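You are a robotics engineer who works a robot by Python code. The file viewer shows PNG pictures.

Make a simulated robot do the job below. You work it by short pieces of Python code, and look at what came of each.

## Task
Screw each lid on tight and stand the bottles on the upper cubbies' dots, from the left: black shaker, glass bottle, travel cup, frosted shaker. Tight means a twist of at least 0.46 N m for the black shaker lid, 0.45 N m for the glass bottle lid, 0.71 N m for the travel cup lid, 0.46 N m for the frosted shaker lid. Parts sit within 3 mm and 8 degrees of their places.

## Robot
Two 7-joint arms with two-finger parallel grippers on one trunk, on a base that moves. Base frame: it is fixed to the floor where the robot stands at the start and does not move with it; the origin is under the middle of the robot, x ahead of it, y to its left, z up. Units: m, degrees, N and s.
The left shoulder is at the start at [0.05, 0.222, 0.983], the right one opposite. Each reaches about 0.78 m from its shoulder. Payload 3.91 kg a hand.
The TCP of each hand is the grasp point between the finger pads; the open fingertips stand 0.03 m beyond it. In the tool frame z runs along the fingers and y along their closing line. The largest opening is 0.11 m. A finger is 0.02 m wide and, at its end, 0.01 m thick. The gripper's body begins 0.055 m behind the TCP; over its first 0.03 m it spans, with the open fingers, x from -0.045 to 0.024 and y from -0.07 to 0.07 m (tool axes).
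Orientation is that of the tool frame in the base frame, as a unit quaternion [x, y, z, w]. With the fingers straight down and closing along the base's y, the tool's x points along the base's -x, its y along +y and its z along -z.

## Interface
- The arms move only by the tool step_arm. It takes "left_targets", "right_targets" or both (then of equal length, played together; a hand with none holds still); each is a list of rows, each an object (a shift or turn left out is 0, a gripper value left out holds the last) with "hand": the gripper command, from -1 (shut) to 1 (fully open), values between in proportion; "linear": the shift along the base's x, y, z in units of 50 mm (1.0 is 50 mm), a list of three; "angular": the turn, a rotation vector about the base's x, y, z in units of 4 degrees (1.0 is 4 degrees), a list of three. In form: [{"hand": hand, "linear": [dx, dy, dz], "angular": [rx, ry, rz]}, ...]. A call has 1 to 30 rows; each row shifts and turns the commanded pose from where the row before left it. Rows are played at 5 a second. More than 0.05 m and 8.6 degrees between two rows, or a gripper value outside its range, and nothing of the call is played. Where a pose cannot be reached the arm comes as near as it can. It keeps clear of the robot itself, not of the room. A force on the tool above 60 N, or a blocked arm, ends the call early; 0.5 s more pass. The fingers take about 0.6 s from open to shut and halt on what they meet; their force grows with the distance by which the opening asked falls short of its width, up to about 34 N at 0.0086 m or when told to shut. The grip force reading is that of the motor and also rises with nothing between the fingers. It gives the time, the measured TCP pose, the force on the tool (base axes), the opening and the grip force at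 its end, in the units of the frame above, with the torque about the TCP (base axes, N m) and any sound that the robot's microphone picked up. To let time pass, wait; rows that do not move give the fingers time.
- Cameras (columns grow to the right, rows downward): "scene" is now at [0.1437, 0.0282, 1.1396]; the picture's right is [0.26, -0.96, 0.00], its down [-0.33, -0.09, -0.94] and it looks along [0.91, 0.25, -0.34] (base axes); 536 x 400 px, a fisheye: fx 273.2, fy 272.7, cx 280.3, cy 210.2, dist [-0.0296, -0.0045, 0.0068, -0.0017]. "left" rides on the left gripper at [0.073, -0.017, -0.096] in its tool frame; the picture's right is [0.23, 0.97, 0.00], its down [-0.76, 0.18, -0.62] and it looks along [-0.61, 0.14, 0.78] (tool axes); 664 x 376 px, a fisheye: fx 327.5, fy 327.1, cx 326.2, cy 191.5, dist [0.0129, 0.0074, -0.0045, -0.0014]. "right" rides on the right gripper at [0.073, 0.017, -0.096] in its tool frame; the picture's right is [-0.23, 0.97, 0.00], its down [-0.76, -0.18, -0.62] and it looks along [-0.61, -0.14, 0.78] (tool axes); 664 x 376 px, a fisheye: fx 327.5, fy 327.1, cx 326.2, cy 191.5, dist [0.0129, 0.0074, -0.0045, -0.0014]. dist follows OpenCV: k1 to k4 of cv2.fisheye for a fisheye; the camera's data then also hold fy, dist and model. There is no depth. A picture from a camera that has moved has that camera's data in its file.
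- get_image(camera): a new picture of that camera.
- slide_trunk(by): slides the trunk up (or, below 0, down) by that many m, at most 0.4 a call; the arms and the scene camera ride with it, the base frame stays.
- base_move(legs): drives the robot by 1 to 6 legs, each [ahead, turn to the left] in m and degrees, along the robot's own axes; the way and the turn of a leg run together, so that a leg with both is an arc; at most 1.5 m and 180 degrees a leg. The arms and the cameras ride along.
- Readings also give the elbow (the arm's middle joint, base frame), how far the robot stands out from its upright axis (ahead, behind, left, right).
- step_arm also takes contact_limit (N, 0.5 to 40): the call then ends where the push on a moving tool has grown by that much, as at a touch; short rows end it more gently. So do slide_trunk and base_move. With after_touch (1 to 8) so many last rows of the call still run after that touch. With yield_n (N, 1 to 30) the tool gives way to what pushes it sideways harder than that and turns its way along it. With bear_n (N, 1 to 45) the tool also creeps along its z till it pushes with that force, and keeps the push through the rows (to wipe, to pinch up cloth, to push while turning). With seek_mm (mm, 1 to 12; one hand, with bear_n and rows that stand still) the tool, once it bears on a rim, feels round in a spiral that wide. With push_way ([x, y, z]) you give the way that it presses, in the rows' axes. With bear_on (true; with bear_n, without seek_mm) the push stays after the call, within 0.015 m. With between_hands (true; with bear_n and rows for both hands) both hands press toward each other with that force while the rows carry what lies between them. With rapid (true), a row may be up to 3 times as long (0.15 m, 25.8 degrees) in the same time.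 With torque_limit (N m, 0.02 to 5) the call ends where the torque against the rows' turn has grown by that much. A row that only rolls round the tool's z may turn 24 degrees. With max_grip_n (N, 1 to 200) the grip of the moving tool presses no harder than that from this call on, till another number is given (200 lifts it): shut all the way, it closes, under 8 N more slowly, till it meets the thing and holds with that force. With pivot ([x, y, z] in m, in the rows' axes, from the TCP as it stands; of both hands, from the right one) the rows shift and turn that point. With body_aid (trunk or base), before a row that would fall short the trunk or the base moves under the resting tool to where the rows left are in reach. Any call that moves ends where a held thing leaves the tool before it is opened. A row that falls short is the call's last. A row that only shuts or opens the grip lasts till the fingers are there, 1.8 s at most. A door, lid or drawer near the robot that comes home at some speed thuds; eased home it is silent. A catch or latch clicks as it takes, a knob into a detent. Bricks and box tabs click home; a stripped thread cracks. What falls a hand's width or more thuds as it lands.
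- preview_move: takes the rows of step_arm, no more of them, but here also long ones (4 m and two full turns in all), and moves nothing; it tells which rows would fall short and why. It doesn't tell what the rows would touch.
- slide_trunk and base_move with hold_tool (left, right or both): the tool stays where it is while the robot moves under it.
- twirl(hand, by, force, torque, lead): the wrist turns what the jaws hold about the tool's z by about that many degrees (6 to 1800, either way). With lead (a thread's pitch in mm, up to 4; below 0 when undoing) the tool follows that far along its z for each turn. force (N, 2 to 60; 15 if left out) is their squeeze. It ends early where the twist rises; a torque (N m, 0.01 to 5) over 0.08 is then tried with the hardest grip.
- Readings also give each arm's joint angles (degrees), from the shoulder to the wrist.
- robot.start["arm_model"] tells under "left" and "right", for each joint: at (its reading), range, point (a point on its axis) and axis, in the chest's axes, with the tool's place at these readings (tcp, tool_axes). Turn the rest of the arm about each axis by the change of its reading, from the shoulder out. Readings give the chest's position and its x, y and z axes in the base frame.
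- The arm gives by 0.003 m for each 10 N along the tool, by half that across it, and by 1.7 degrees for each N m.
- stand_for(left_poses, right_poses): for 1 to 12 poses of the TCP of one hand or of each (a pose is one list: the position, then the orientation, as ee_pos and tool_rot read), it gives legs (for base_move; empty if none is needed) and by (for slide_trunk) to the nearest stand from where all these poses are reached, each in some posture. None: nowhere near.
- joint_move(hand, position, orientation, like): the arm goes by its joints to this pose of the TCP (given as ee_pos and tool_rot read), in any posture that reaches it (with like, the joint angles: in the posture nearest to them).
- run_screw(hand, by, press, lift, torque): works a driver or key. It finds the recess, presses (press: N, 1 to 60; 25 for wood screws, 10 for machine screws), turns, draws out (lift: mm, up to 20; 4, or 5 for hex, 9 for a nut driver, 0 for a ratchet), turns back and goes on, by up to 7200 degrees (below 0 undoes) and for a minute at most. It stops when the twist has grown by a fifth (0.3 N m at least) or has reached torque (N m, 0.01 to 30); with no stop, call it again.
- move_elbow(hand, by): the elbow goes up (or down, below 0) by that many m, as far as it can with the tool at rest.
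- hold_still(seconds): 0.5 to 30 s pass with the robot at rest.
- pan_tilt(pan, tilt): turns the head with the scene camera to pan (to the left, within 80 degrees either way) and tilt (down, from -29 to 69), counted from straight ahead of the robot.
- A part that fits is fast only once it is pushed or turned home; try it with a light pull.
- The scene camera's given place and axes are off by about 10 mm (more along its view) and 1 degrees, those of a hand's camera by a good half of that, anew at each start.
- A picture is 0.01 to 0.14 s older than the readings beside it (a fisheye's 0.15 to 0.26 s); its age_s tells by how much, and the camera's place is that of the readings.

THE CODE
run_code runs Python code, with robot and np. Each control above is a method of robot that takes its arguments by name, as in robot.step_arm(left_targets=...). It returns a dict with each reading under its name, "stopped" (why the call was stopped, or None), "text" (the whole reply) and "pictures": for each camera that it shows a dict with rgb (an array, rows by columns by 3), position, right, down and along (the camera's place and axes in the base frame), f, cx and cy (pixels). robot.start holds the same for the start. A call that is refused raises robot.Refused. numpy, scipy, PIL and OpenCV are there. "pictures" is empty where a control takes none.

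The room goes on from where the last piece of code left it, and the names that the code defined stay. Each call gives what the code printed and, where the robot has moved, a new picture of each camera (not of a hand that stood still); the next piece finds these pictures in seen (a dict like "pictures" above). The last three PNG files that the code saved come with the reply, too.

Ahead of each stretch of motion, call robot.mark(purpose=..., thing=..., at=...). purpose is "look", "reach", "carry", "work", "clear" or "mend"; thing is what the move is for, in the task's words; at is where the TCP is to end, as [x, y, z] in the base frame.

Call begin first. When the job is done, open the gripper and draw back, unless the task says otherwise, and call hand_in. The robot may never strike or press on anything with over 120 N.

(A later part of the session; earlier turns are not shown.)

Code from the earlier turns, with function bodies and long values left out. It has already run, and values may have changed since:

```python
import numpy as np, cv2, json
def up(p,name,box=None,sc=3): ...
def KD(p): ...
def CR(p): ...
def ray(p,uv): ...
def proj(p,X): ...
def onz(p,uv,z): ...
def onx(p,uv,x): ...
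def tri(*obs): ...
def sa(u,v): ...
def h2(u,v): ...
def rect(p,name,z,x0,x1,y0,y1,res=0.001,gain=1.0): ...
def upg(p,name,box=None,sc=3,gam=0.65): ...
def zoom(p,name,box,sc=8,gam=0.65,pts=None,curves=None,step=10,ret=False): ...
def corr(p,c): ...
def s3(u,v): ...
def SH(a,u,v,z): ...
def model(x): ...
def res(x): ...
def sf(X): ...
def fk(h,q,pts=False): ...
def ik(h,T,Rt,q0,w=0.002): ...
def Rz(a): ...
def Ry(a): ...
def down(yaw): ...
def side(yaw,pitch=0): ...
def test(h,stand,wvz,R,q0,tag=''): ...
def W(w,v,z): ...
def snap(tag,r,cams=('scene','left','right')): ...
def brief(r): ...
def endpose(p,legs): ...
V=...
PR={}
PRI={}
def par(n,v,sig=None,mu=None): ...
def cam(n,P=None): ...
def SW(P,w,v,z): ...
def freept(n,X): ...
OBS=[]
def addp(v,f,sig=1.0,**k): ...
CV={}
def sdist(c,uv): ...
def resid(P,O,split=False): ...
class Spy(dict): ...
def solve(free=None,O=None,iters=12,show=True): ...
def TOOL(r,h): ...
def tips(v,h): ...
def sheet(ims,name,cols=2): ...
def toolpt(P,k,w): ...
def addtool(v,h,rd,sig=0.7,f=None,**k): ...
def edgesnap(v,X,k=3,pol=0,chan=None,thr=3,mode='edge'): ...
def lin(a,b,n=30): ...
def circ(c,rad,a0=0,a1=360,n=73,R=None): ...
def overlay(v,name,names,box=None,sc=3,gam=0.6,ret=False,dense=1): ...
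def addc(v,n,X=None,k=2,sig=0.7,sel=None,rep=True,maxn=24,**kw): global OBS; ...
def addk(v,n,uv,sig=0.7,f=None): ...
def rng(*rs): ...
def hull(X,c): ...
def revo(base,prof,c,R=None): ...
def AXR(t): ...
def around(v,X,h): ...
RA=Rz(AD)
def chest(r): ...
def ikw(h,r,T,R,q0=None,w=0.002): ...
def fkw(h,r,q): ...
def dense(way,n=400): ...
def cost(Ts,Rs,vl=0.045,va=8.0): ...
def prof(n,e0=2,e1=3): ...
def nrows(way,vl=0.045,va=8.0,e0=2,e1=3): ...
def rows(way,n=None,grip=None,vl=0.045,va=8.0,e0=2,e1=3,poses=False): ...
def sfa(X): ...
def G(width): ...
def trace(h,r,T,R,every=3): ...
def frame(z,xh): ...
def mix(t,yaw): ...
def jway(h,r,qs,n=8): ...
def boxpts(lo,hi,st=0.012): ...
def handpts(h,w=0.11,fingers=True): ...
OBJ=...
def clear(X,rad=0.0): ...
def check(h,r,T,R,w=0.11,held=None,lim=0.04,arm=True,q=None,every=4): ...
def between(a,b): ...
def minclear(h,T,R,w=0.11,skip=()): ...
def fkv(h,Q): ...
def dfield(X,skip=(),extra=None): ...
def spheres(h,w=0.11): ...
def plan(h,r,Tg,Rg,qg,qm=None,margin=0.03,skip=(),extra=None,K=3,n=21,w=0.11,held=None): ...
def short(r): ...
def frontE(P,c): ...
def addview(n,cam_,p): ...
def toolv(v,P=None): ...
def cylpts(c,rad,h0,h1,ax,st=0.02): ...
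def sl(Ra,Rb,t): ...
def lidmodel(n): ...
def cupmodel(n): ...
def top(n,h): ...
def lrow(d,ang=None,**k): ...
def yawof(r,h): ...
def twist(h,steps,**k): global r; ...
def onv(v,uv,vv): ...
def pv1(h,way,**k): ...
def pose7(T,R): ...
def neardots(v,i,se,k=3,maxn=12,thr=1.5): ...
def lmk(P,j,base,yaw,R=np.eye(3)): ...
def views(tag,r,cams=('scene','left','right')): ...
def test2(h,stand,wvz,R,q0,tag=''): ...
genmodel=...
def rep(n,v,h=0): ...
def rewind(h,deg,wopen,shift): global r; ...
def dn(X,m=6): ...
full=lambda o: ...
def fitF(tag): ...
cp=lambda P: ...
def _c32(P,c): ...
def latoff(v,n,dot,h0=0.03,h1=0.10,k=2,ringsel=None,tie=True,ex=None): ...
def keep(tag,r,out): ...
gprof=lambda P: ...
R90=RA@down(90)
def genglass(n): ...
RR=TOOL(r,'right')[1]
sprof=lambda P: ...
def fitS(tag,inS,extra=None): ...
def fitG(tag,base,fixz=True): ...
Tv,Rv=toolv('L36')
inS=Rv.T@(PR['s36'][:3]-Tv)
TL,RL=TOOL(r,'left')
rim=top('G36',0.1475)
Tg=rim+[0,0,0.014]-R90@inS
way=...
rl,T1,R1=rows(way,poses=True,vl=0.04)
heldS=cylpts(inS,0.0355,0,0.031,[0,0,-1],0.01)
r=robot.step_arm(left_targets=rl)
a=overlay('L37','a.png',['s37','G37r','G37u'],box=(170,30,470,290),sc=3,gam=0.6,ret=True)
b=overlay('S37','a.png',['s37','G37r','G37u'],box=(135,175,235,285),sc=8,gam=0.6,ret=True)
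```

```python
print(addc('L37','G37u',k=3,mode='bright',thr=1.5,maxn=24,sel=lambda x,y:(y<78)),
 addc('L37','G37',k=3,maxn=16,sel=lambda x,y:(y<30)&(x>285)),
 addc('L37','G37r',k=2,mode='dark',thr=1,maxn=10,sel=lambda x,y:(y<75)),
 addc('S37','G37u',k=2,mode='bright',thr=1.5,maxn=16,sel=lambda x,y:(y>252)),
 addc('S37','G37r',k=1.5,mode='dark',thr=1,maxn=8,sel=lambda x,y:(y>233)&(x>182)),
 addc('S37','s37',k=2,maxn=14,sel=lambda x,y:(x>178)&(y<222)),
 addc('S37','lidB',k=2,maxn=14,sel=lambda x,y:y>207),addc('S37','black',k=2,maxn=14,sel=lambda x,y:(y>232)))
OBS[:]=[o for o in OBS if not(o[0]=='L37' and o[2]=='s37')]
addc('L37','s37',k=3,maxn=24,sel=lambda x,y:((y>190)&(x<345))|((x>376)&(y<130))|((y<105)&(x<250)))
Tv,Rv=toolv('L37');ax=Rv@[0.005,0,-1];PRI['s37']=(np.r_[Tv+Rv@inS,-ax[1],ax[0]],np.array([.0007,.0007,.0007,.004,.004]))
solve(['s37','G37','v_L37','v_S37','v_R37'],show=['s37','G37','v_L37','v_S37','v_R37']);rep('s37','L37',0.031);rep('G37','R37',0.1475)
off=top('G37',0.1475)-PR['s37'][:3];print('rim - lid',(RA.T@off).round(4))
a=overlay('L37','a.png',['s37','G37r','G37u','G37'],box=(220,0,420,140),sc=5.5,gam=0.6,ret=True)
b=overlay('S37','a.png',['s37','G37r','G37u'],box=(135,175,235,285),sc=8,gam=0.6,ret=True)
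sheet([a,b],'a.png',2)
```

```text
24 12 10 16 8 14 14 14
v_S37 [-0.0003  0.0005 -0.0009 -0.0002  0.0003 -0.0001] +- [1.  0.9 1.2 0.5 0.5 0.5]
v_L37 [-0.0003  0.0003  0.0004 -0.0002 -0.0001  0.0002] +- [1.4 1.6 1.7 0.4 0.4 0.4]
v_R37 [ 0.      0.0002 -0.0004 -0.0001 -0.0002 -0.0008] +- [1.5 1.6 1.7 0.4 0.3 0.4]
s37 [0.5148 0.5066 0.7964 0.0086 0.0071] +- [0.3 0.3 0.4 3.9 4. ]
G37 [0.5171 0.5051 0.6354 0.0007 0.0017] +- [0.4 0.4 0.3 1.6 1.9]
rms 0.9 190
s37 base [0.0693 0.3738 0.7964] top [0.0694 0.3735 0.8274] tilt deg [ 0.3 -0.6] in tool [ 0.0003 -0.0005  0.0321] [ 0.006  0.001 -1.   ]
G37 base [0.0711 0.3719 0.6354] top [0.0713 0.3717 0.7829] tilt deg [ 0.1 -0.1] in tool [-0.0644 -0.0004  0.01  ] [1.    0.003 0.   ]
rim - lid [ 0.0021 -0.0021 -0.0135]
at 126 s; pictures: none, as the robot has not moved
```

View /workdir/runs/start0/a.png

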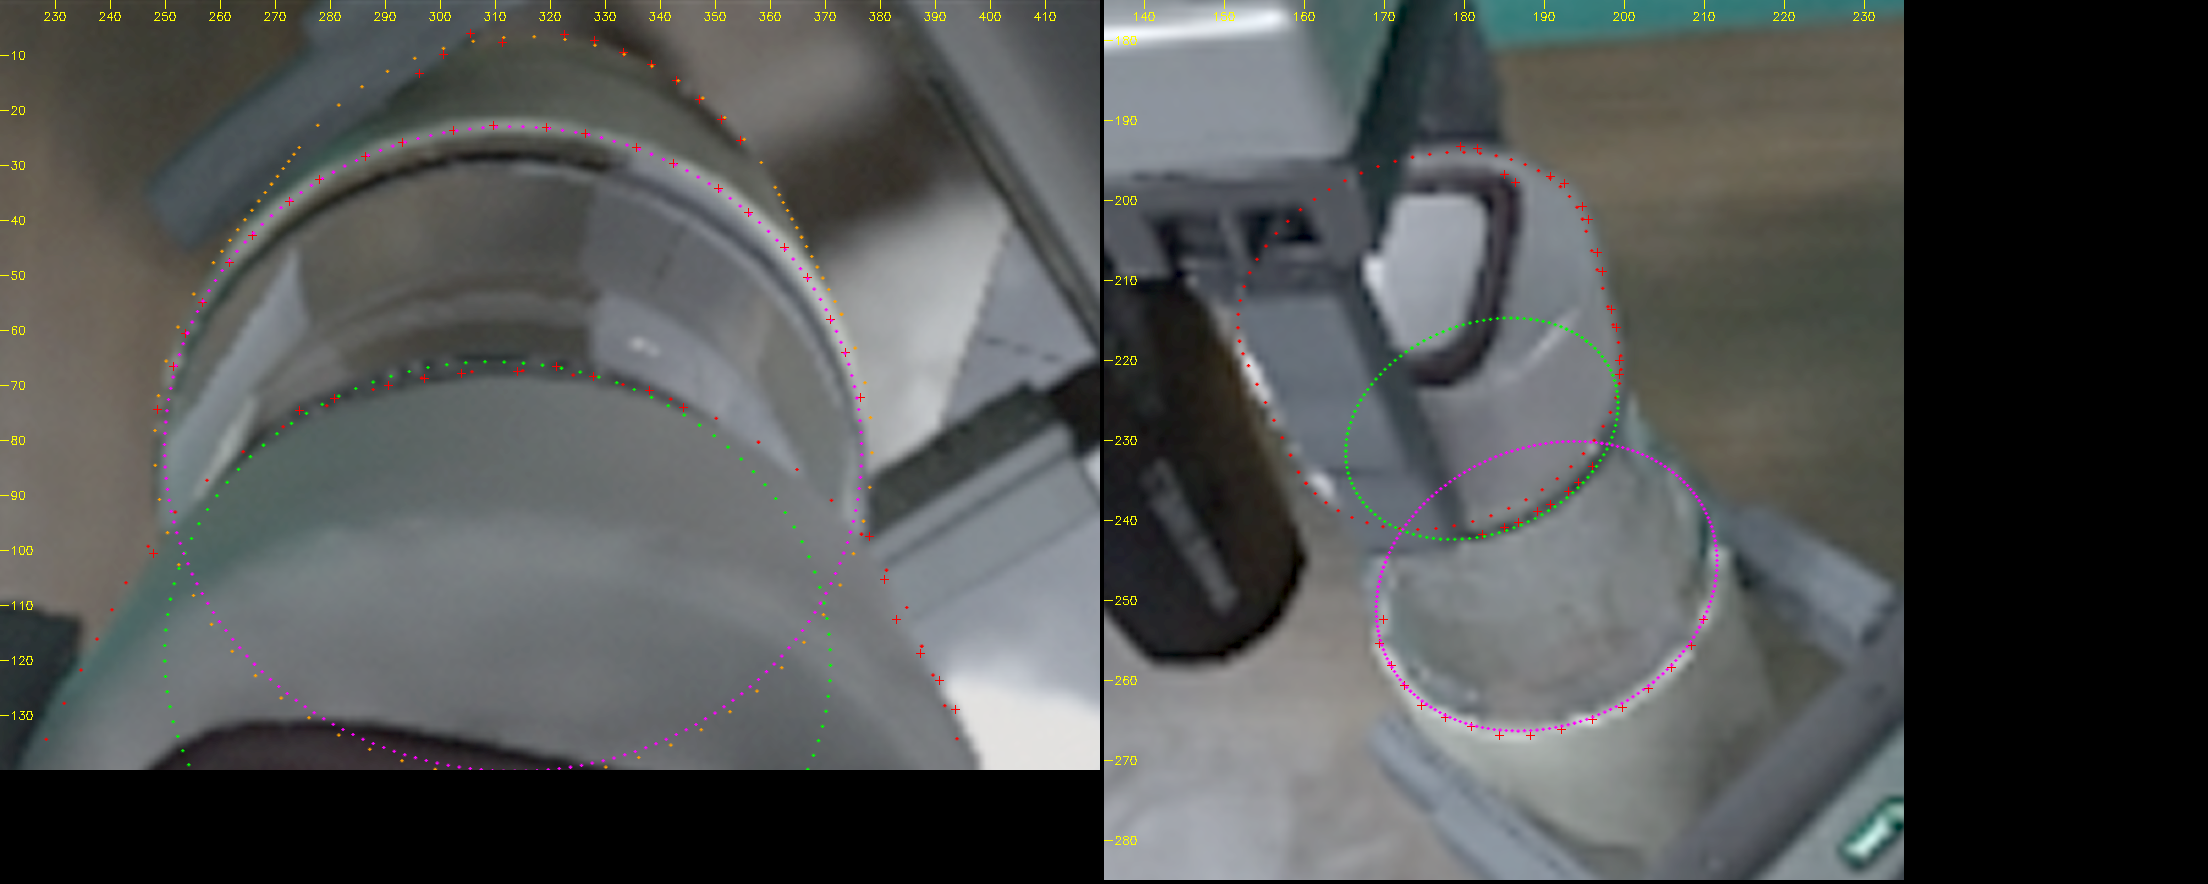

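```python
TL,RL=TOOL(r,'left');z_before=TL[2]
rw=[lrow(RA@[0.0022,-0.0022,-0.004],RA@[-0.45,-0.15,0]),lrow([0,0,-0.005]),lrow([0,0,-0.004])]+[lrow([0,0,-0.003])]*9
r=robot.step_arm(left_targets=rw,contact_limit=3,pivot=[float(a) for a in RL@inS]);short(r);views(38,r);print('sank',z_before-r['left_ee_pos'][2]-0.0135)
```

```text
t 128.7 stopped: stopped in row 11 (left hand): the force on the tool changed by as much as was asked; the commanded pose now lies on the row's line, as far along as the tool got
left [0.0734 0.3715 0.7976] z [ 0.001 -0.004 -1.   ] x [-0.001 -1.     0.004] w 0.0701 g 34.2 F [-0.4, 0.3, 0.4] M [-0.01, 0.09, 0.04] 
   q [93.2, 45.7, -93.3, 114.1, 91.6, -88.0, 163.0] elb [-0.03   0.639  0.995]
right [0.0672 0.3641 0.6991] z [ 0.644  0.765 -0.   ] x [-0.002  0.002  1.   ] w 0.0805 g 34.5 F [0.6, 0.0, 0.6] M [-0.05, -0.09, -0.04] 
   q [50.0, 14.2, -103.2, 94.3, -63.1, -39.5, -64.0] elb [-0.088 -0.053  0.793]
  >> left joints allow a turn about the tool's z of: [330.0, -10.0]
  >> stopped in row 11 (left hand): the force on the tool changed by as much as was asked; the commanded pose now lies on the row's line, as far along as the tool got
sank 0.01870000000000001
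at 129 s; pictures: scene, right, left
```

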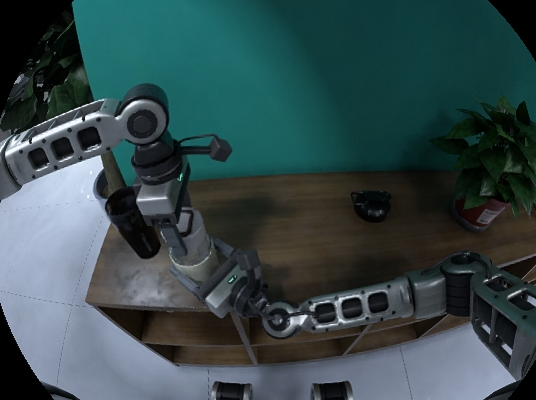

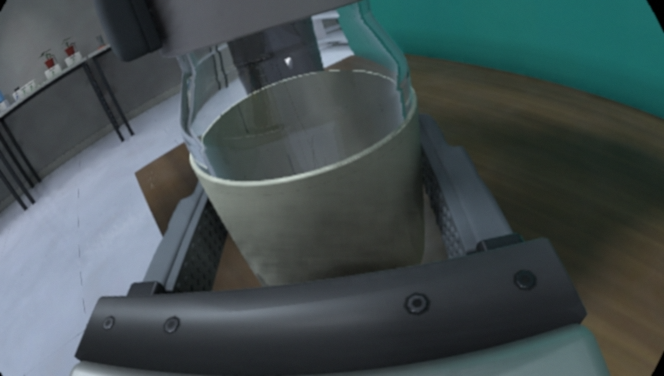

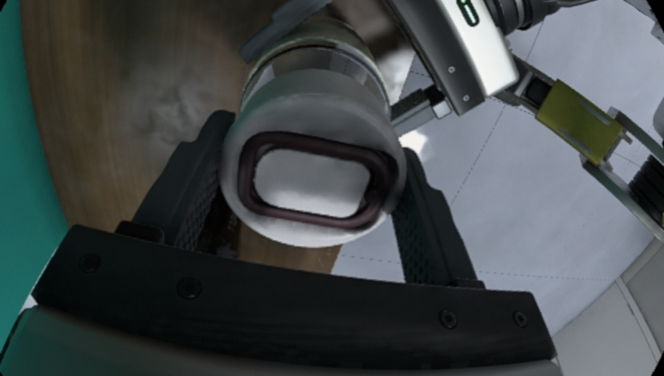

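```python
TL,RL=TOOL(r,'left')
robot.mark(purpose='work',thing='glass bottle lid',at=[float(a) for a in TL-[0,0,0.004]])
twist('left',[5,10]+[16]*12+[12,9]+[6.5]*14,bear_n=4,torque_limit=0.25,pivot=[float(a) for a in RL@[0,-0.0003,0.0]]);views(39,r)
```

```text
t 135.2 stopped: None
left [0.0723 0.3699 0.7934] z [ 0.005 -0.003 -1.   ] x [ 0.653 -0.757  0.006] w 0.0701 g 33.8 F [1.0, 1.9, 2.3] M [0.12, 0.08, 0.09] 
   q [85.4, 45.6, -84.7, 114.3, 87.7, -92.9, -155.9] elb [-0.031  0.64   0.97 ]
right [0.066  0.3626 0.6989] z [ 0.647  0.762 -0.001] x [-0.003  0.004  1.   ] w 0.0805 g 34.0 F [-0.4, -1.7, 0.0] M [-0.08, -0.11, -0.07] 
   q [49.9, 14.2, -103.2, 94.3, -63.1, -39.6, -64.2] elb [-0.088 -0.053  0.793]
  >> left joints allow a turn about the tool's z of: [10.0, -330.0]
turned 319.18098088704403 dz -0.0041999999999999815
at 135 s; pictures: scene, right, left
```

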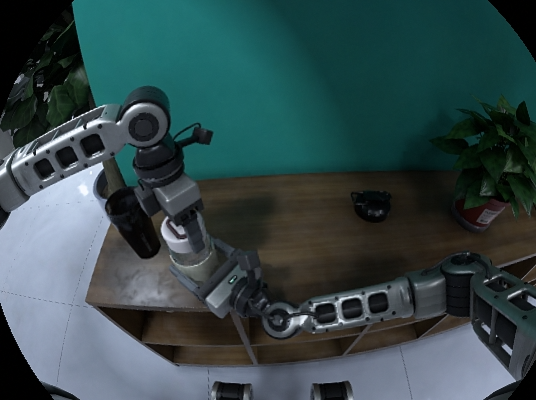

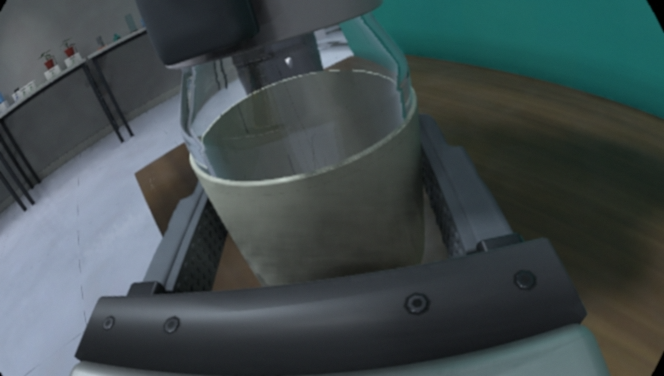

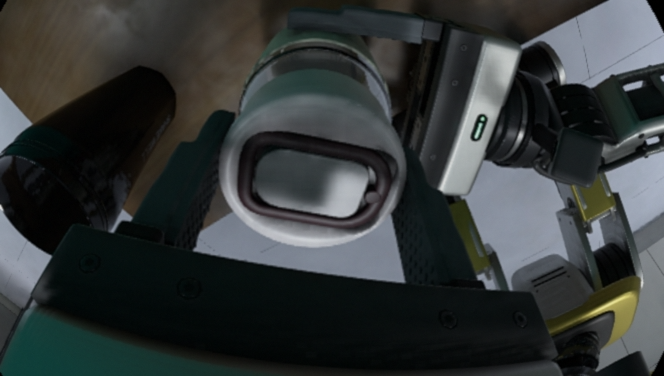

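```python
rewind('left',150,0.086,np.array([0,0,0.0005]))
TL,RL=TOOL(r,'left')
twist('left',[4]+[6]*24,bear_n=4,torque_limit=0.25,pivot=[float(a) for a in RL@[0,-0.0003,0.0]]);views(40,r)
```

```text
t 138.6 stopped: None
left [0.0722 0.3703 0.793 ] z [ 0.014 -0.006 -1.   ] x [-0.193  0.981 -0.009] w 0.0711 g 33.9 F [1.3, 0.0, -0.3] M [0.01, -0.03, -0.01] 
   q [84.0, 45.6, -82.4, 114.7, 86.9, -94.3, -5.3] elb [-0.028  0.643  0.961]
right [0.066  0.3627 0.6989] z [ 0.644  0.765 -0.003] x [-0.002  0.005  1.   ] w 0.0805 g 33.9 F [-1.5, 0.0, 0.2] M [-0.11, -0.07, 0.02] 
   q [50.4, 14.4, -103.1, 95.1, -61.9, -39.5, -65.0] elb [-0.089 -0.055  0.79 ]
  >> left joints allow a turn about the tool's z of: [160.0, -180.0]
t 140.2 stopped: stopped in row 6 (left hand): the torque grew by the amount asked; the commanded pose is now the measured one
left [0.0738 0.3711 0.7944] z [ 0.011 -0.009 -1.   ] x [ 0.173  0.985 -0.007] w 0.0711 g 33.6 F [-0.8, 0.3, -0.1] M [-0.01, 0.05, -0.3] 
   q [83.6, 45.6, -81.8, 114.5, 87.0, -94.5, -26.7] elb [-0.027  0.641  0.96 ]
right [0.066  0.3627 0.6989] z [ 0.64   0.768 -0.003] x [0.    0.004 1.   ] w 0.0805 g 34.0 F [0.5, 0.0, -0.1] M [-0.04, 0.08, 0.25] 
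   q [50.5, 14.5, -103.1, 95.1, -61.9, -39.3, -64.9] elb [-0.089 -0.055  0.79 ]
  >> left joints allow a turn about the tool's z of: [140.0, -200.0]
  >> stopped in row 6 (left hand): the torque grew by the amount asked; the commanded pose is now the measured one
turned 21.091995913195973 dz 0.0013999999999999568
at 140 s; pictures: scene, right, left
```

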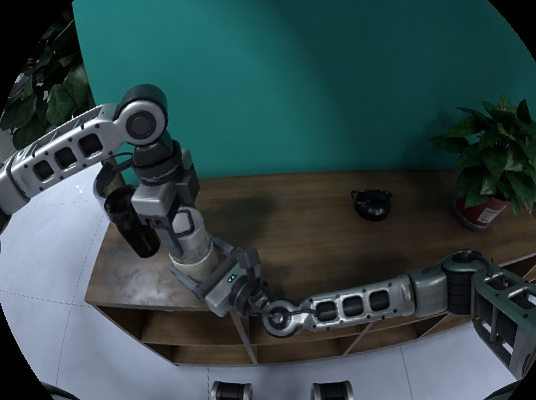

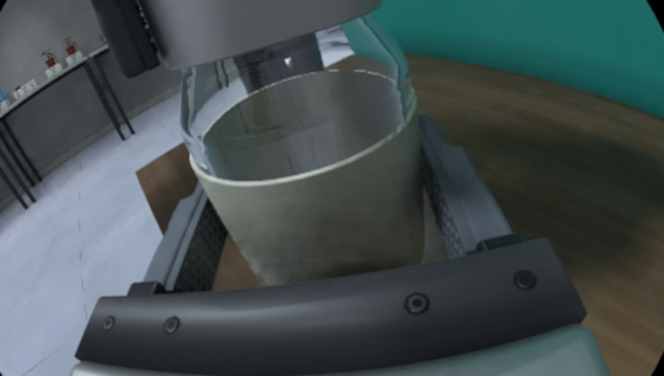

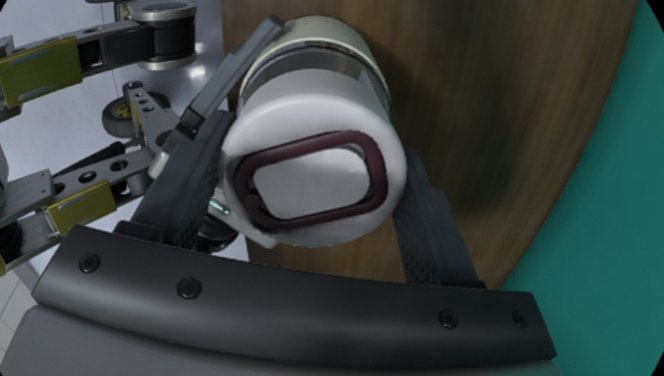

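```python
twist('left',[2.5,2.5,2,1.5,0,0,0])
```

```text
t 141.7 stopped: None
left [0.0743 0.3705 0.7925] z [ 0.009 -0.008 -1.   ] x [ 0.291  0.957 -0.005] w 0.0711 g 33.6 F [-0.3, 0.1, 0.2] M [-0.01, 0.05, 0.55] 
   q [83.4, 45.7, -81.6, 114.3, 87.0, -94.4, -34.0] elb [-0.031  0.641  0.96 ]
right [0.0676 0.3629 0.6989] z [ 0.661  0.75  -0.003] x [-0.002  0.005  1.   ] w 0.0805 g 34.0 F [0.9, 1.2, 1.2] M [-0.03, -0.02, -0.56] 
   q [50.0, 14.0, -102.9, 95.2, -60.6, -40.9, -66.6] elb [-0.085 -0.053  0.791]
  >> left joints allow a turn about the tool's z of: [130.0, -200.0]
turned 6.966425901817075 dz -0.0019000000000000128
at 142 s; pictures: scene, right, left
```

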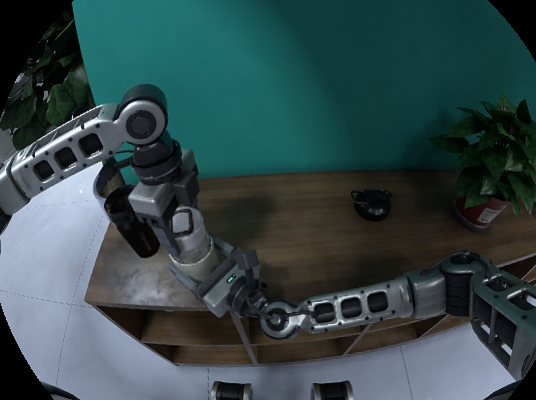

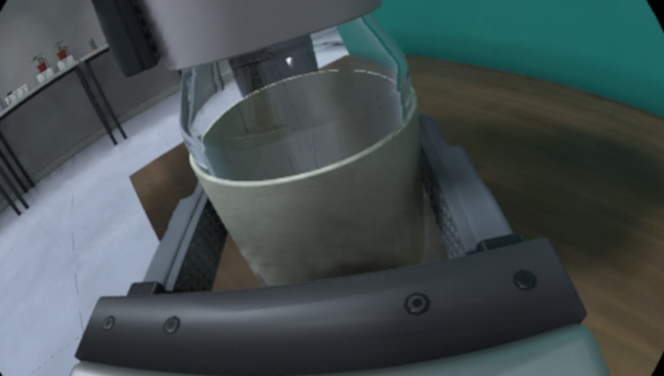

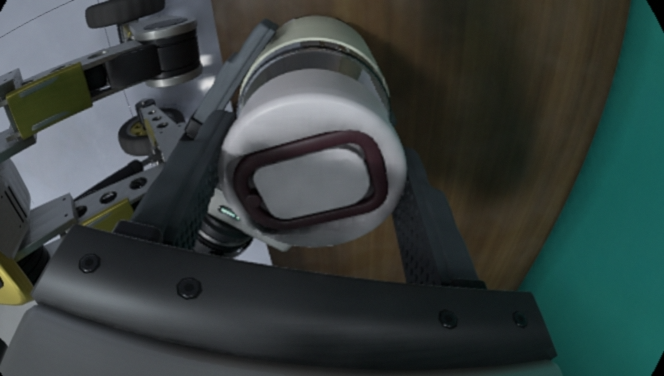

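```python
twist('left',[2.2,0,0]);views(41,r)
```

```text
t 142.4 stopped: None
left [0.0743 0.3705 0.7925] z [ 0.008 -0.011 -1.   ] x [ 0.326  0.945 -0.008] w 0.0711 g 34.0 F [-0.1, 0.0, 0.2] M [-0.01, 0.03, 0.57] 
   q [83.4, 45.7, -81.6, 114.3, 87.0, -94.4, -36.0] elb [-0.031  0.641  0.96 ]
right [0.0676 0.3629 0.6989] z [ 0.663  0.749 -0.003] x [0.    0.004 1.   ] w 0.0805 g 33.9 F [0.6, 1.4, 0.8] M [-0.02, 0.02, -0.57] 
   q [49.9, 14.0, -102.9, 95.2, -60.6, -41.0, -66.7] elb [-0.085 -0.053  0.791]
  >> left joints allow a turn about the tool's z of: [130.0, -210.0]
turned 2.1125126253659943 dz 0.0
at 142 s; pictures: scene
```

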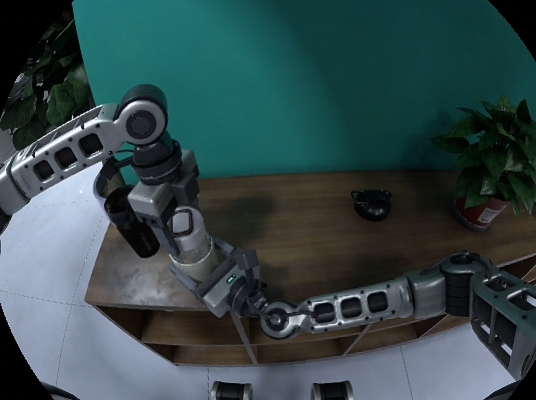

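```python
ims=[zoom(V[v][1],'x',(200,0,430,260),3.2,0.6,ret=True,step=50) for v in ('L40','L41')]+[zoom(V[v][1],'x',(100,0,440,200),2.3,0.6,ret=True,step=50) for v in ('R40','R41')]
sheet(ims,'a.png',2)
print(sfa(np.r_[PR['dot2'],0.357]))
qR=np.array([42,60,-98,115,-55,-83,-59.])
for st in [(0.54,0.24,0.76,40),(0.54,0.27,0.76,35),(0.52,0.25,0.76,45),(0.55,0.3,0.76,40),(0.55,0.42,0.76,20)]:
    q=test2('right',st,(-0.075,0.385,0.48),side(10),qR,'pre')
    q=test2('right',st,(0.05,0.399,0.44),side(0),q,'mid')
    q=test2('right',st,(0.145,0.399,0.422),side(0),q,'in ')
    print()
```

```text
[0.1549 0.3992 0.357 ]
pre (0.54, 0.24, 0.76, 40) [  33.   32.  -82.  105.  -50. -104.  -81.] err 0.0 elbow [-0.16  0.09  0.54] wrist rob [ 0.28 -0.09 -0.28]
mid (0.54, 0.24, 0.76, 40) [ 42.  26. -80.  75. -38. -93. -68.] err 0.0 elbow [-0.14  0.14  0.56] wrist rob [ 0.41 -0.14 -0.32]
in  (0.54, 0.24, 0.76, 40) [ 48.  21. -81.  49. -36. -75. -59.] err 0.0 elbow [-0.14  0.17  0.57] wrist rob [ 0.48 -0.2  -0.34]

pre (0.54, 0.27, 0.76, 35) [  35.   32.  -86.  107.  -50. -102.  -80.] err 0.0 elbow [-0.17  0.09  0.55] wrist rob [ 0.27 -0.09 -0.28]
mid (0.54, 0.27, 0.76, 35) [ 44.  26. -84.  76. -38. -91. -67.] err 0.0 elbow [-0.15  0.14  0.56] wrist rob [ 0.4  -0.12 -0.32]
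in  (0.54, 0.27, 0.76, 35) [ 50.  20. -85.  50. -35. -73. -58.] err 0.0 elbow [-0.14  0.18  0.58] wrist rob [ 0.48 -0.18 -0.34]

pre (0.52, 0.25, 0.76, 45) [  31.   36.  -84.  111.  -51. -112.  -80.] err 0.0 elbow [-0.12  0.11  0.54] wrist rob [ 0.25 -0.11 -0.28]
mid (0.52, 0.25, 0.76, 45) [  39.   34.  -81.   85.  -37. -100.  -67.] err 0.0 elbow [-0.1   0.14  0.56] wrist rob [ 0.37 -0.16 -0.32]
in  (0.52, 0.25, 0.76, 45) [ 45.  32. -82.  64. -33. -83. -59.] err 0.0 elbow [-0.09  0.16  0.58] wrist rob [ 0.44 -0.23 -0.34]

pre (0.55, 0.3, 0.76, 40) [  33.   43.  -87.  113.  -49. -106.  -75.] err 0.0 elbow [-0.15  0.1   0.57] wrist rob [ 0.25 -0.15 -0.28]
mid (0.55, 0.3, 0.76, 40) [ 42.  37. -84.  85. -36. -94. -64.] err 0.0 elbow [-0.13  0.14  0.58] wrist rob [ 0.38 -0.19 -0.32]
in  (0.55, 0.3, 0.76, 40) [ 48.  33. -86.  61. -33. -77. -56.] err 0.0 elbow [-0.13  0.18  0.59] wrist rob [ 0.45 -0.25 -0.34]

pre (0.55, 0.42, 0.76, 20) [ 40.  46. -96. 115. -52. -90. -71.] err 0.0 elbow [-0.23  0.09  0.59] wrist rob [ 0.25 -0.16 -0.28]
mid (0.55, 0.42, 0.76, 20) [ 47.  33. -93.  84. -40. -82. -62.] err 0.0 elbow [-0.2   0.16  0.58] wrist rob [ 0.38 -0.16 -0.32]
in  (0.55, 0.42, 0.76, 20) [ 53.  24. -94.  55. -39. -65. -51.] err 0.0 elbow [-0.18  0.21  0.59] wrist rob [ 0.47 -0.19 -0.34]
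at 142 s; pictures: a.png
```

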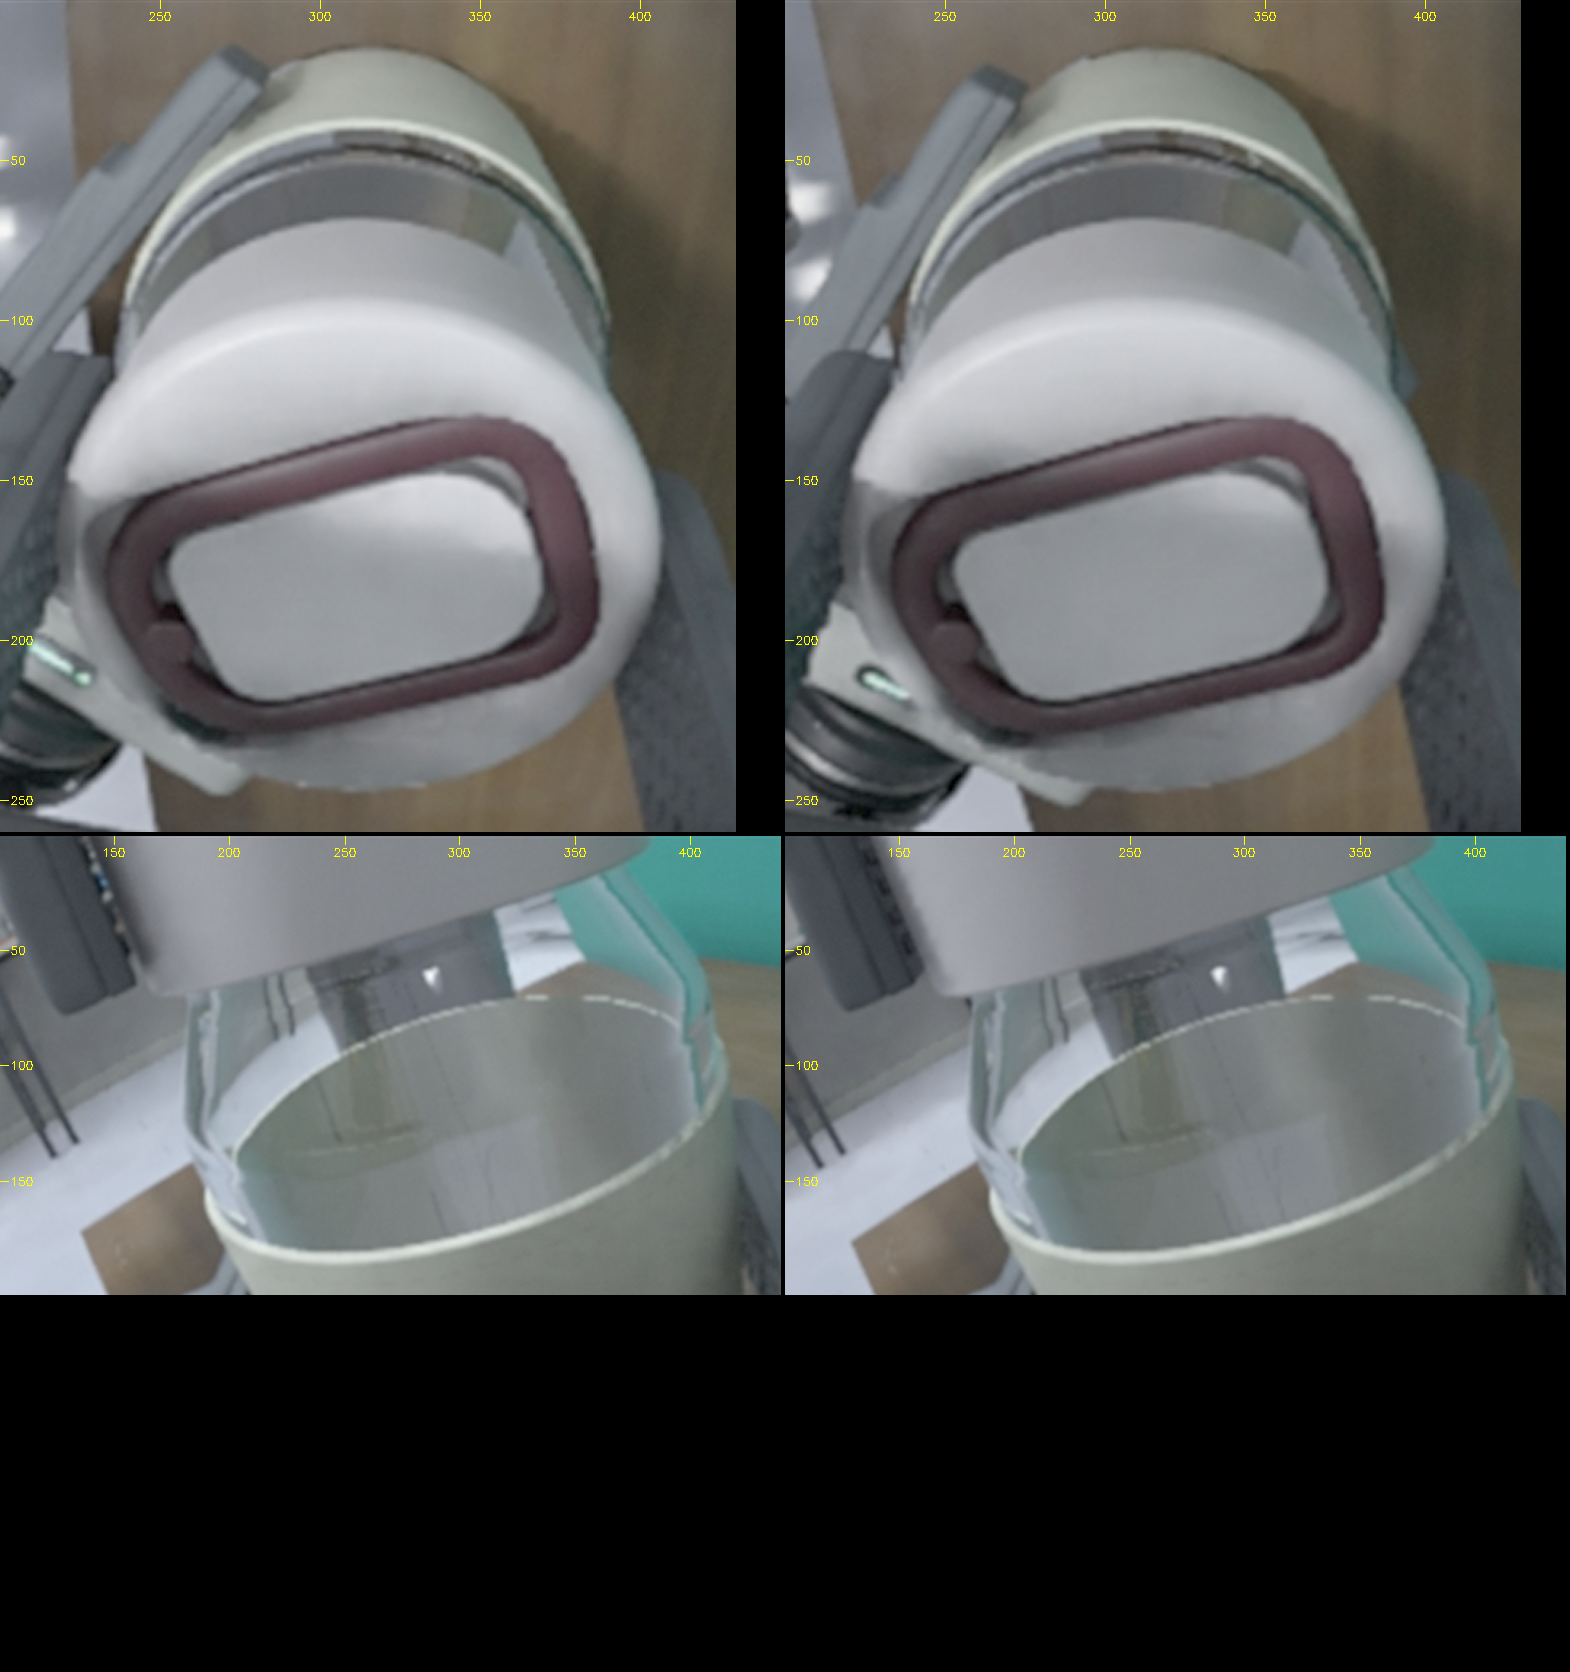

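View /workdir/runs/start0/a.png

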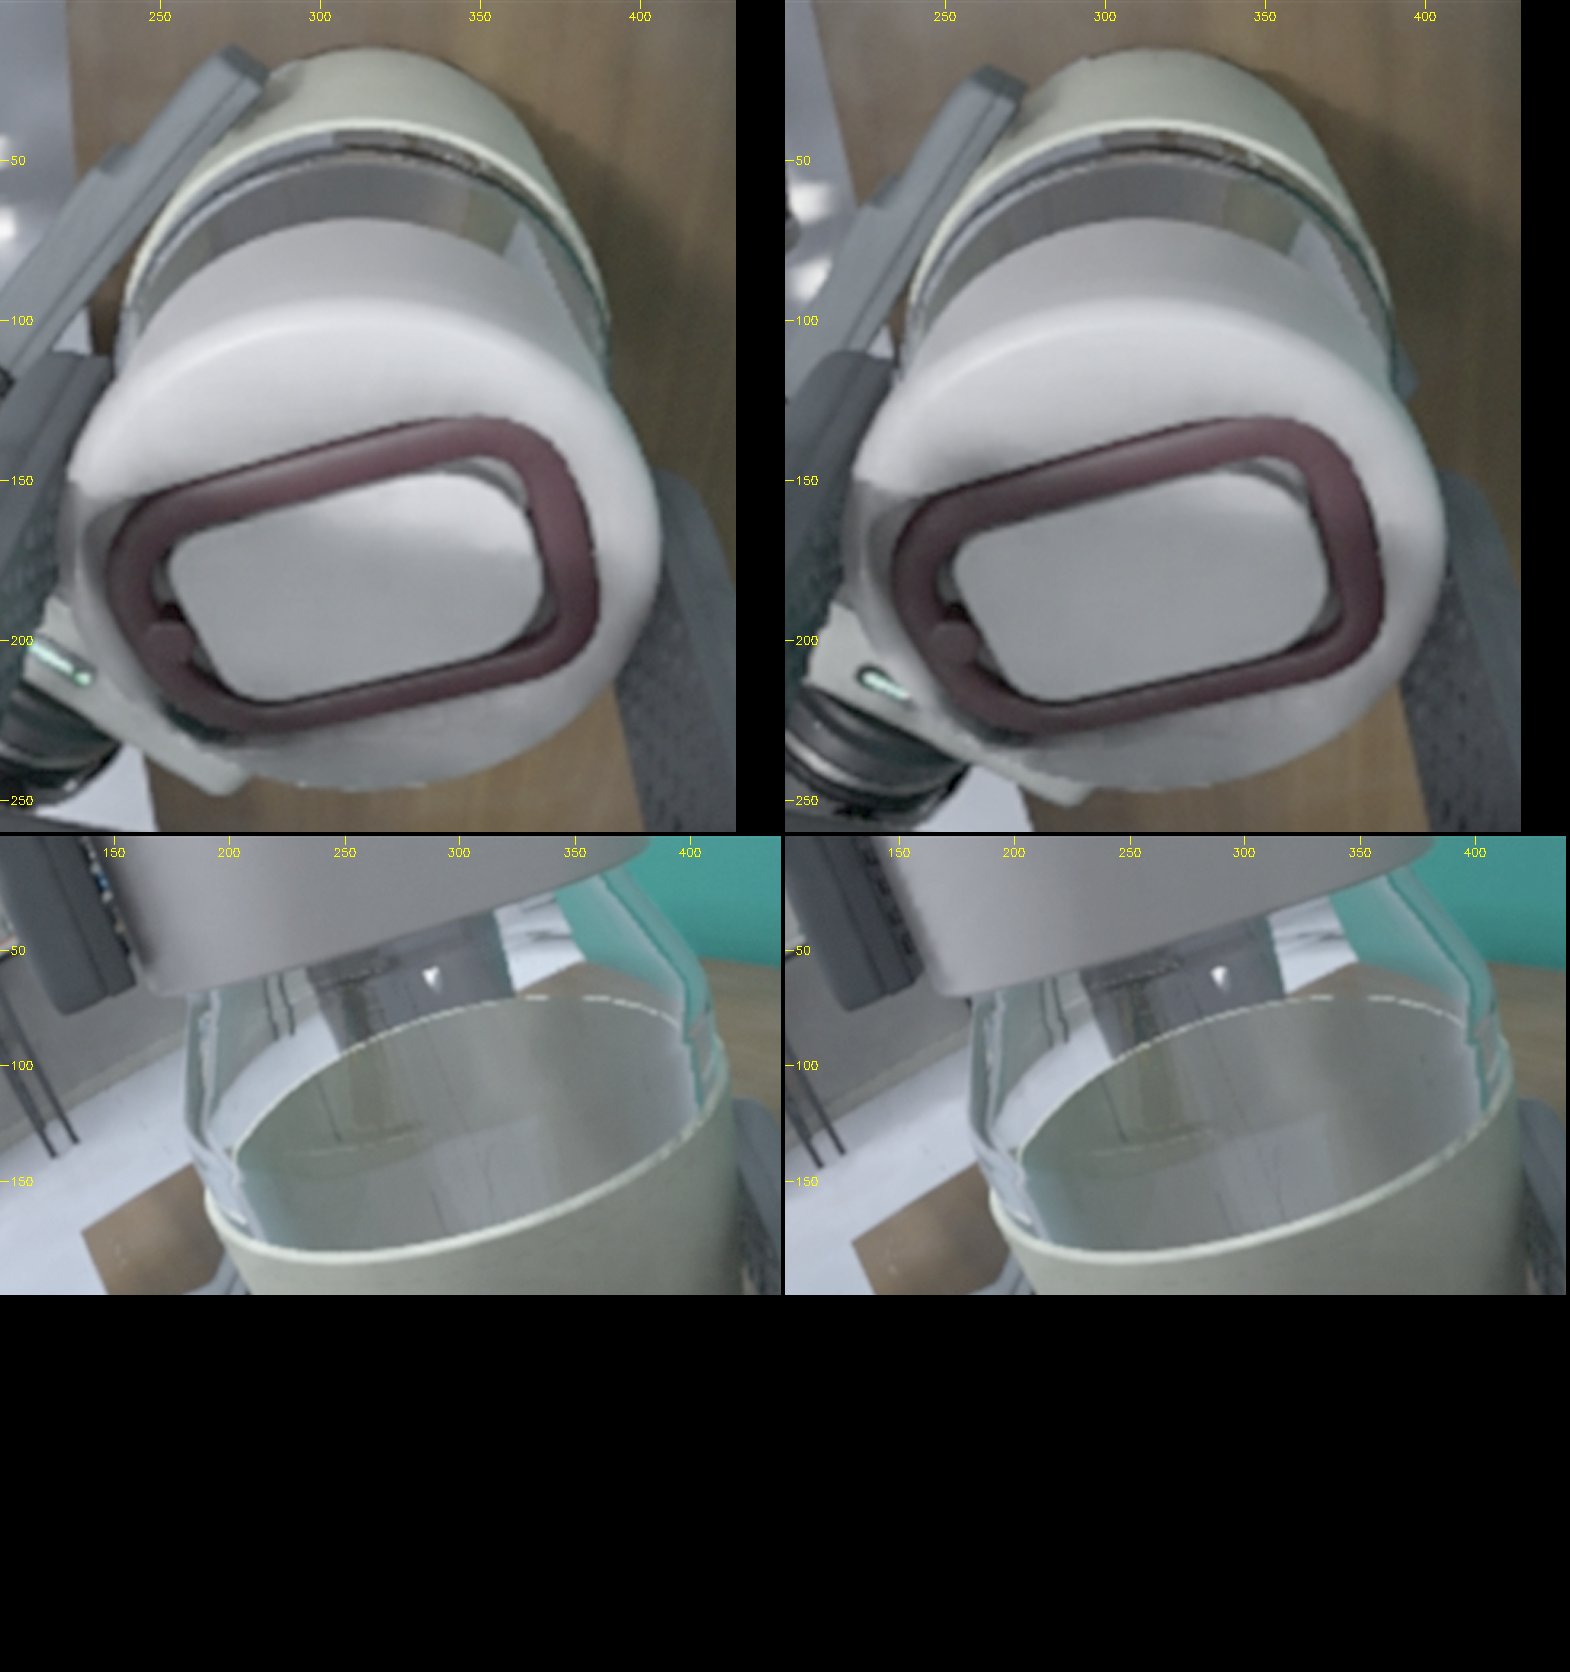

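```python
c0=sfa(r['chest position']);h0=r['robot x, y, heading'][2]-13.35;print(c0,h0)
def legsend(legs,c0=c0,h0=h0):
    p=np.array(c0[:2]);h=h0;out=[]
    for d,t in legs:
        for i in range(10):
            h+=t/20;p=p+d/10*np.array([np.cos(np.radians(h)),np.sin(np.radians(h))]);h+=t/20;out.append((p.copy(),h))
    return out
for legs in ([[-0.172,45]],[[-0.19,45]],[[-0.19,40]],[[-0.1,0],[-0.11,42]],[[-0.12,0],[-0.1,42]],[[-0.13,-6],[-0.09,46]]):
    p,h=legsend(legs)[-1];st=(round(-p[0],3),round(p[1],3),0.762,round(h));print(legs)
    q=test2('right',st,(-0.068,0.395,0.49),side(12),qR,'pre')
    q=test2('right',st,(0.04,0.401,0.445),side(2),q,'mid')
    q=test2('right',st,(0.145,0.399,0.422),side(0),q,'in ')
```

```text
[-0.3354  0.243   0.981 ] -5.049999999999999
[[-0.172, 45]]
pre (np.float64(0.495), np.float64(0.193), 0.762, 40) [  39.   21.  -87.   99.  -48. -108.  -83.] err 0.0 elbow [-0.12  0.1   0.54] wrist rob [ 0.29 -0.03 -0.27]
mid (np.float64(0.495), np.float64(0.193), 0.762, 40) [ 45.  18. -85.  74. -37. -99. -70.] err 0.0 elbow [-0.11  0.13  0.56] wrist rob [ 0.39 -0.07 -0.32]
in  (np.float64(0.495), np.float64(0.193), 0.762, 40) [ 50.  13. -87.  47. -32. -81. -59.] err 0.0 elbow [-0.11  0.16  0.57] wrist rob [ 0.48 -0.13 -0.34]
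[[-0.19, 45]]
pre (np.float64(0.512), np.float64(0.187), 0.762, 40) [  41.   21.  -87.   97.  -45. -106.  -81.] err 0.0 elbow [-0.13  0.1   0.55] wrist rob [ 0.31 -0.04 -0.27]
mid (np.float64(0.512), np.float64(0.187), 0.762, 40) [ 46.  17. -86.  70. -35. -96. -68.] err 0.0 elbow [-0.13  0.13  0.56] wrist rob [ 0.41 -0.07 -0.32]
in  (np.float64(0.512), np.float64(0.187), 0.762, 40) [ 52.  10. -87.  39. -31. -76. -57.] err 0.0 elbow [-0.13  0.17  0.58] wrist rob [ 0.49 -0.14 -0.34]
[[-0.19, 40]]
pre (np.float64(0.515), np.float64(0.195), 0.762, 35) [  41.   18.  -88.   95.  -46. -103.  -82.] err 0.0 elbow [-0.15  0.09  0.55] wrist rob [ 0.31 -0.02 -0.27]
mid (np.float64(0.515), np.float64(0.195), 0.762, 35) [ 47.  12. -87.  66. -36. -93. -68.] err 0.0 elbow [-0.14  0.13  0.56] wrist rob [ 0.41 -0.05 -0.32]
in  (np.float64(0.515), np.float64(0.195), 0.762, 35) [ 53.   2. -88.  28. -33. -70. -55.] err 0.0 elbow [-0.16  0.19  0.58] wrist rob [ 0.5  -0.1  -0.34]
[[-0.1, 0], [-0.11, 42]]
pre (np.float64(0.538), np.float64(0.222), 0.762, 37) [  42.   26.  -88.  100.  -44. -103.  -79.] err 0.0 elbow [-0.15  0.09  0.56] wrist rob [ 0.31 -0.06 -0.27]
mid (np.float64(0.538), np.float64(0.222), 0.762, 37) [ 47.  20. -87.  71. -35. -92. -67.] err 0.0 elbow [-0.14  0.13  0.57] wrist rob [ 0.41 -0.1  -0.32]
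in  (np.float64(0.538), np.float64(0.222), 0.762, 37) [ 53.  11. -89.  37. -31. -71. -55.] err 0.0 elbow [-0.15  0.18  0.58] wrist rob [ 0.5  -0.16 -0.34]
[[-0.12, 0], [-0.1, 42]]
pre (np.float64(0.549), np.float64(0.227), 0.762, 37) [  43.   28.  -88.  100.  -43. -101.  -78.] err 0.0 elbow [-0.15  0.09  0.56] wrist rob [ 0.31 -0.07 -0.27]
mid (np.float64(0.549), np.float64(0.227), 0.762, 37) [ 48.  21. -88.  71. -34. -91. -66.] err 0.0 elbow [-0.15  0.14  0.57] wrist rob [ 0.42 -0.11 -0.32]
in  (np.float64(0.549), np.float64(0.227), 0.762, 37) [ 53.  11. -89.  34. -31. -69. -54.] err 0.0 elbow [-0.16  0.19  0.58] wrist rob [ 0.51 -0.17 -0.34]
[[-0.13, -6], [-0.09, 46]]
pre (np.float64(0.55), np.float64(0.243), 0.762, 35) [  42.   29.  -89.  102.  -44. -100.  -78.] err 0.0 elbow [-0.16  0.09  0.56] wrist rob [ 0.31 -0.08 -0.27]
mid (np.float64(0.55), np.float64(0.243), 0.762, 35) [ 48.  22. -88.  72. -35. -90. -66.] err 0.0 elbow [-0.16  0.14  0.57] wrist rob [ 0.41 -0.11 -0.32]
in  (np.float64(0.55), np.float64(0.243), 0.762, 35) [ 53.  11. -90.  36. -32. -69. -54.] err 0.0 elbow [-0.17  0.19  0.58] wrist rob [ 0.5  -0.16 -0.34]
at 142 s; pictures: none, as the robot has not moved
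```

```python
TL,RL=TOOL(r,'left')
robot.mark(purpose='clear',thing='glass bottle lid',at=[float(a) for a in TL+[0,0,0.11]])
r=robot.step_arm(left_targets=[{'hand':G(0.092)},lrow([0,0,0.02],hand=G(0.105)),lrow([0,0,0.04],hand=1),lrow([0,0,0.035]),lrow([0,0,0.015])]);short(r);views(42,r)
robot.mark(purpose='carry',thing='glass bottle',at=[float(a) for a in W(0.145,0.399,0.422)])
r=robot.step_arm(right_targets=[lrow([0,0,0.005]),lrow([0,0,0.012]),lrow([0,0,0.008])]);short(r);views(43,r)
```

```text
t 144.2 stopped: None
left [0.0744 0.3696 0.9044] z [ 0.006 -0.011 -1.   ] x [ 0.342  0.94  -0.008] w 0.1102 g 0.0 F [-0.2, -0.8, -0.8] M [-0.01, -0.02, -0.02] 
   q [98.0, 43.4, -77.7, 109.7, 101.6, -103.8, -36.9] elb [-0.026  0.632  1.018]
right [0.0674 0.3626 0.6989] z [ 0.652  0.759 -0.003] x [-0.002  0.005  1.   ] w 0.0805 g 33.8 F [1.5, -1.2, 0.3] M [-0.05, 0.03, -0.04] 
   q [50.3, 14.3, -103.0, 95.2, -61.4, -40.0, -65.7] elb [-0.088 -0.052  0.79 ]
  >> left joints allow a turn about the tool's z of: [130.0, -210.0]
t 145.3 stopped: None
left [0.0744 0.3696 0.9046] z [ 0.006 -0.011 -1.   ] x [ 0.342  0.94  -0.008] w 0.1102 g 0.1 F [0.3, -0.4, -0.8] M [0.0, 0.03, 0.05] 
   q [98.0, 43.4, -77.7, 109.7, 101.6, -103.9, -36.9] elb [-0.026  0.632  1.018]
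right [0.066  0.3629 0.7243] z [ 0.649  0.761 -0.004] x [-0.     0.006  1.   ] w 0.0805 g 34.4 F [0.2, 0.5, -1.8] M [0.0, 0.04, -0.04] 
   q [52.7, 15.0, -102.1, 99.6, -55.0, -40.6, -70.9] elb [-0.08  -0.062  0.801]
  >> right joints allow a turn about the tool's z of: [270.0, -140.0]
at 145 s; pictures: scene, right, left
```

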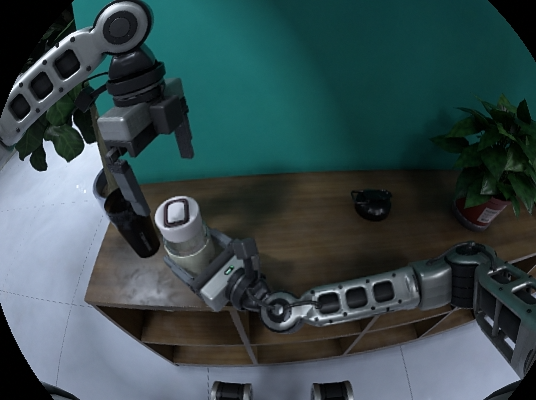

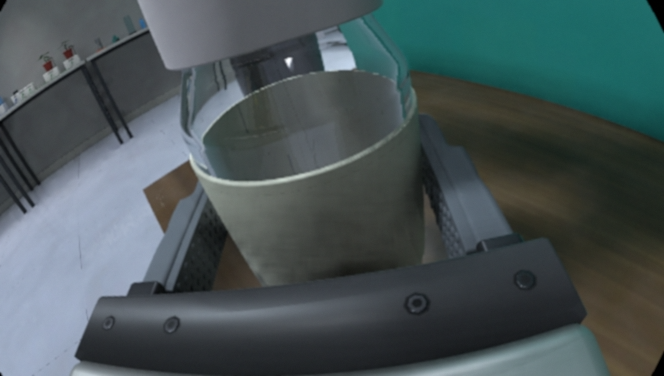

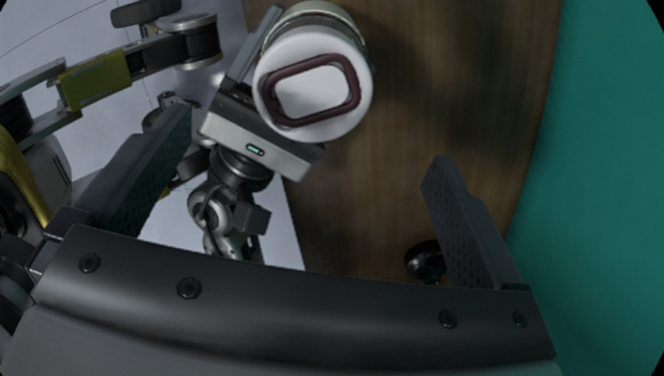

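```python
c0=sfa(r['chest position']);h0=r['robot x, y, heading'][2]-13.35
q=np.array(r['right_joint angles'])
for p,h in legsend([[-0.182,44]],c0,h0)[1::2]: q=test2('right',(round(-p[0],3),round(p[1],3),0.982,round(h)),(0.066,0.363,0.724),side(49.5),q)
r=robot.base_move(legs=[[-0.182,44]],hold_tool='right');short(r);print(sfa(r['chest position']),r['robot x, y, heading']);views(44,r)
```

```text
(np.float64(0.372), np.float64(0.243), 0.982, 4) [  54.   23. -100.  100.  -56.  -43.  -67.] err 0.0 elbow [-0.07 -0.06  0.81] wrist rob [ 0.31 -0.05 -0.26]
 (np.float64(0.408), np.float64(0.238), 0.982, 13) [ 55.  31. -99. 100. -56. -45. -63.] err 0.0 elbow [-0.07 -0.05  0.83] wrist rob [ 0.34 -0.1  -0.26]
 (np.float64(0.442), np.float64(0.228), 0.982, 21) [ 56.  38. -98. 100. -56. -47. -59.] err 0.0 elbow [-0.07 -0.04  0.84] wrist rob [ 0.36 -0.15 -0.26]
 (np.float64(0.475), np.float64(0.212), 0.982, 30) [ 56.  46. -98. 100. -56. -49. -55.] err 0.0 elbow [-0.06 -0.04  0.86] wrist rob [ 0.36 -0.2  -0.26]
 (np.float64(0.505), np.float64(0.191), 0.982, 39) [ 56.  54. -97.  99. -55. -51. -51.] err 0.0 elbow [-0.06 -0.03  0.87] wrist rob [ 0.37 -0.26 -0.26]
t 152.4 stopped: None
left [-0.2999  0.5662  0.9034] z [ 0.011  0.001 -1.   ] x [-0.405  0.914 -0.004] w 0.1102 g 0.2 F [0.8, 0.1, 0.2] M [0.03, 0.02, 0.02] 
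   q [99.1, 43.3, -79.2, 109.6, 102.0, -103.2, -37.1] elb [-0.556  0.685  1.023]
right [0.0633 0.3648 0.7237] z [ 0.649  0.761 -0.001] x [-0.004  0.004  1.   ] w 0.0805 g 34.3 F [-0.3, -1.0, -2.2] M [-0.03, 0.02, 0.01] 
   q [51.4, 54.4, -91.1, 99.6, -56.2, -49.0, -53.5] elb [-0.067 -0.035  0.863]
[-0.5065  0.1908  0.9814] [-0.0057, 0.2007, 53.0]
at 152 s; pictures: scene, right, left
```

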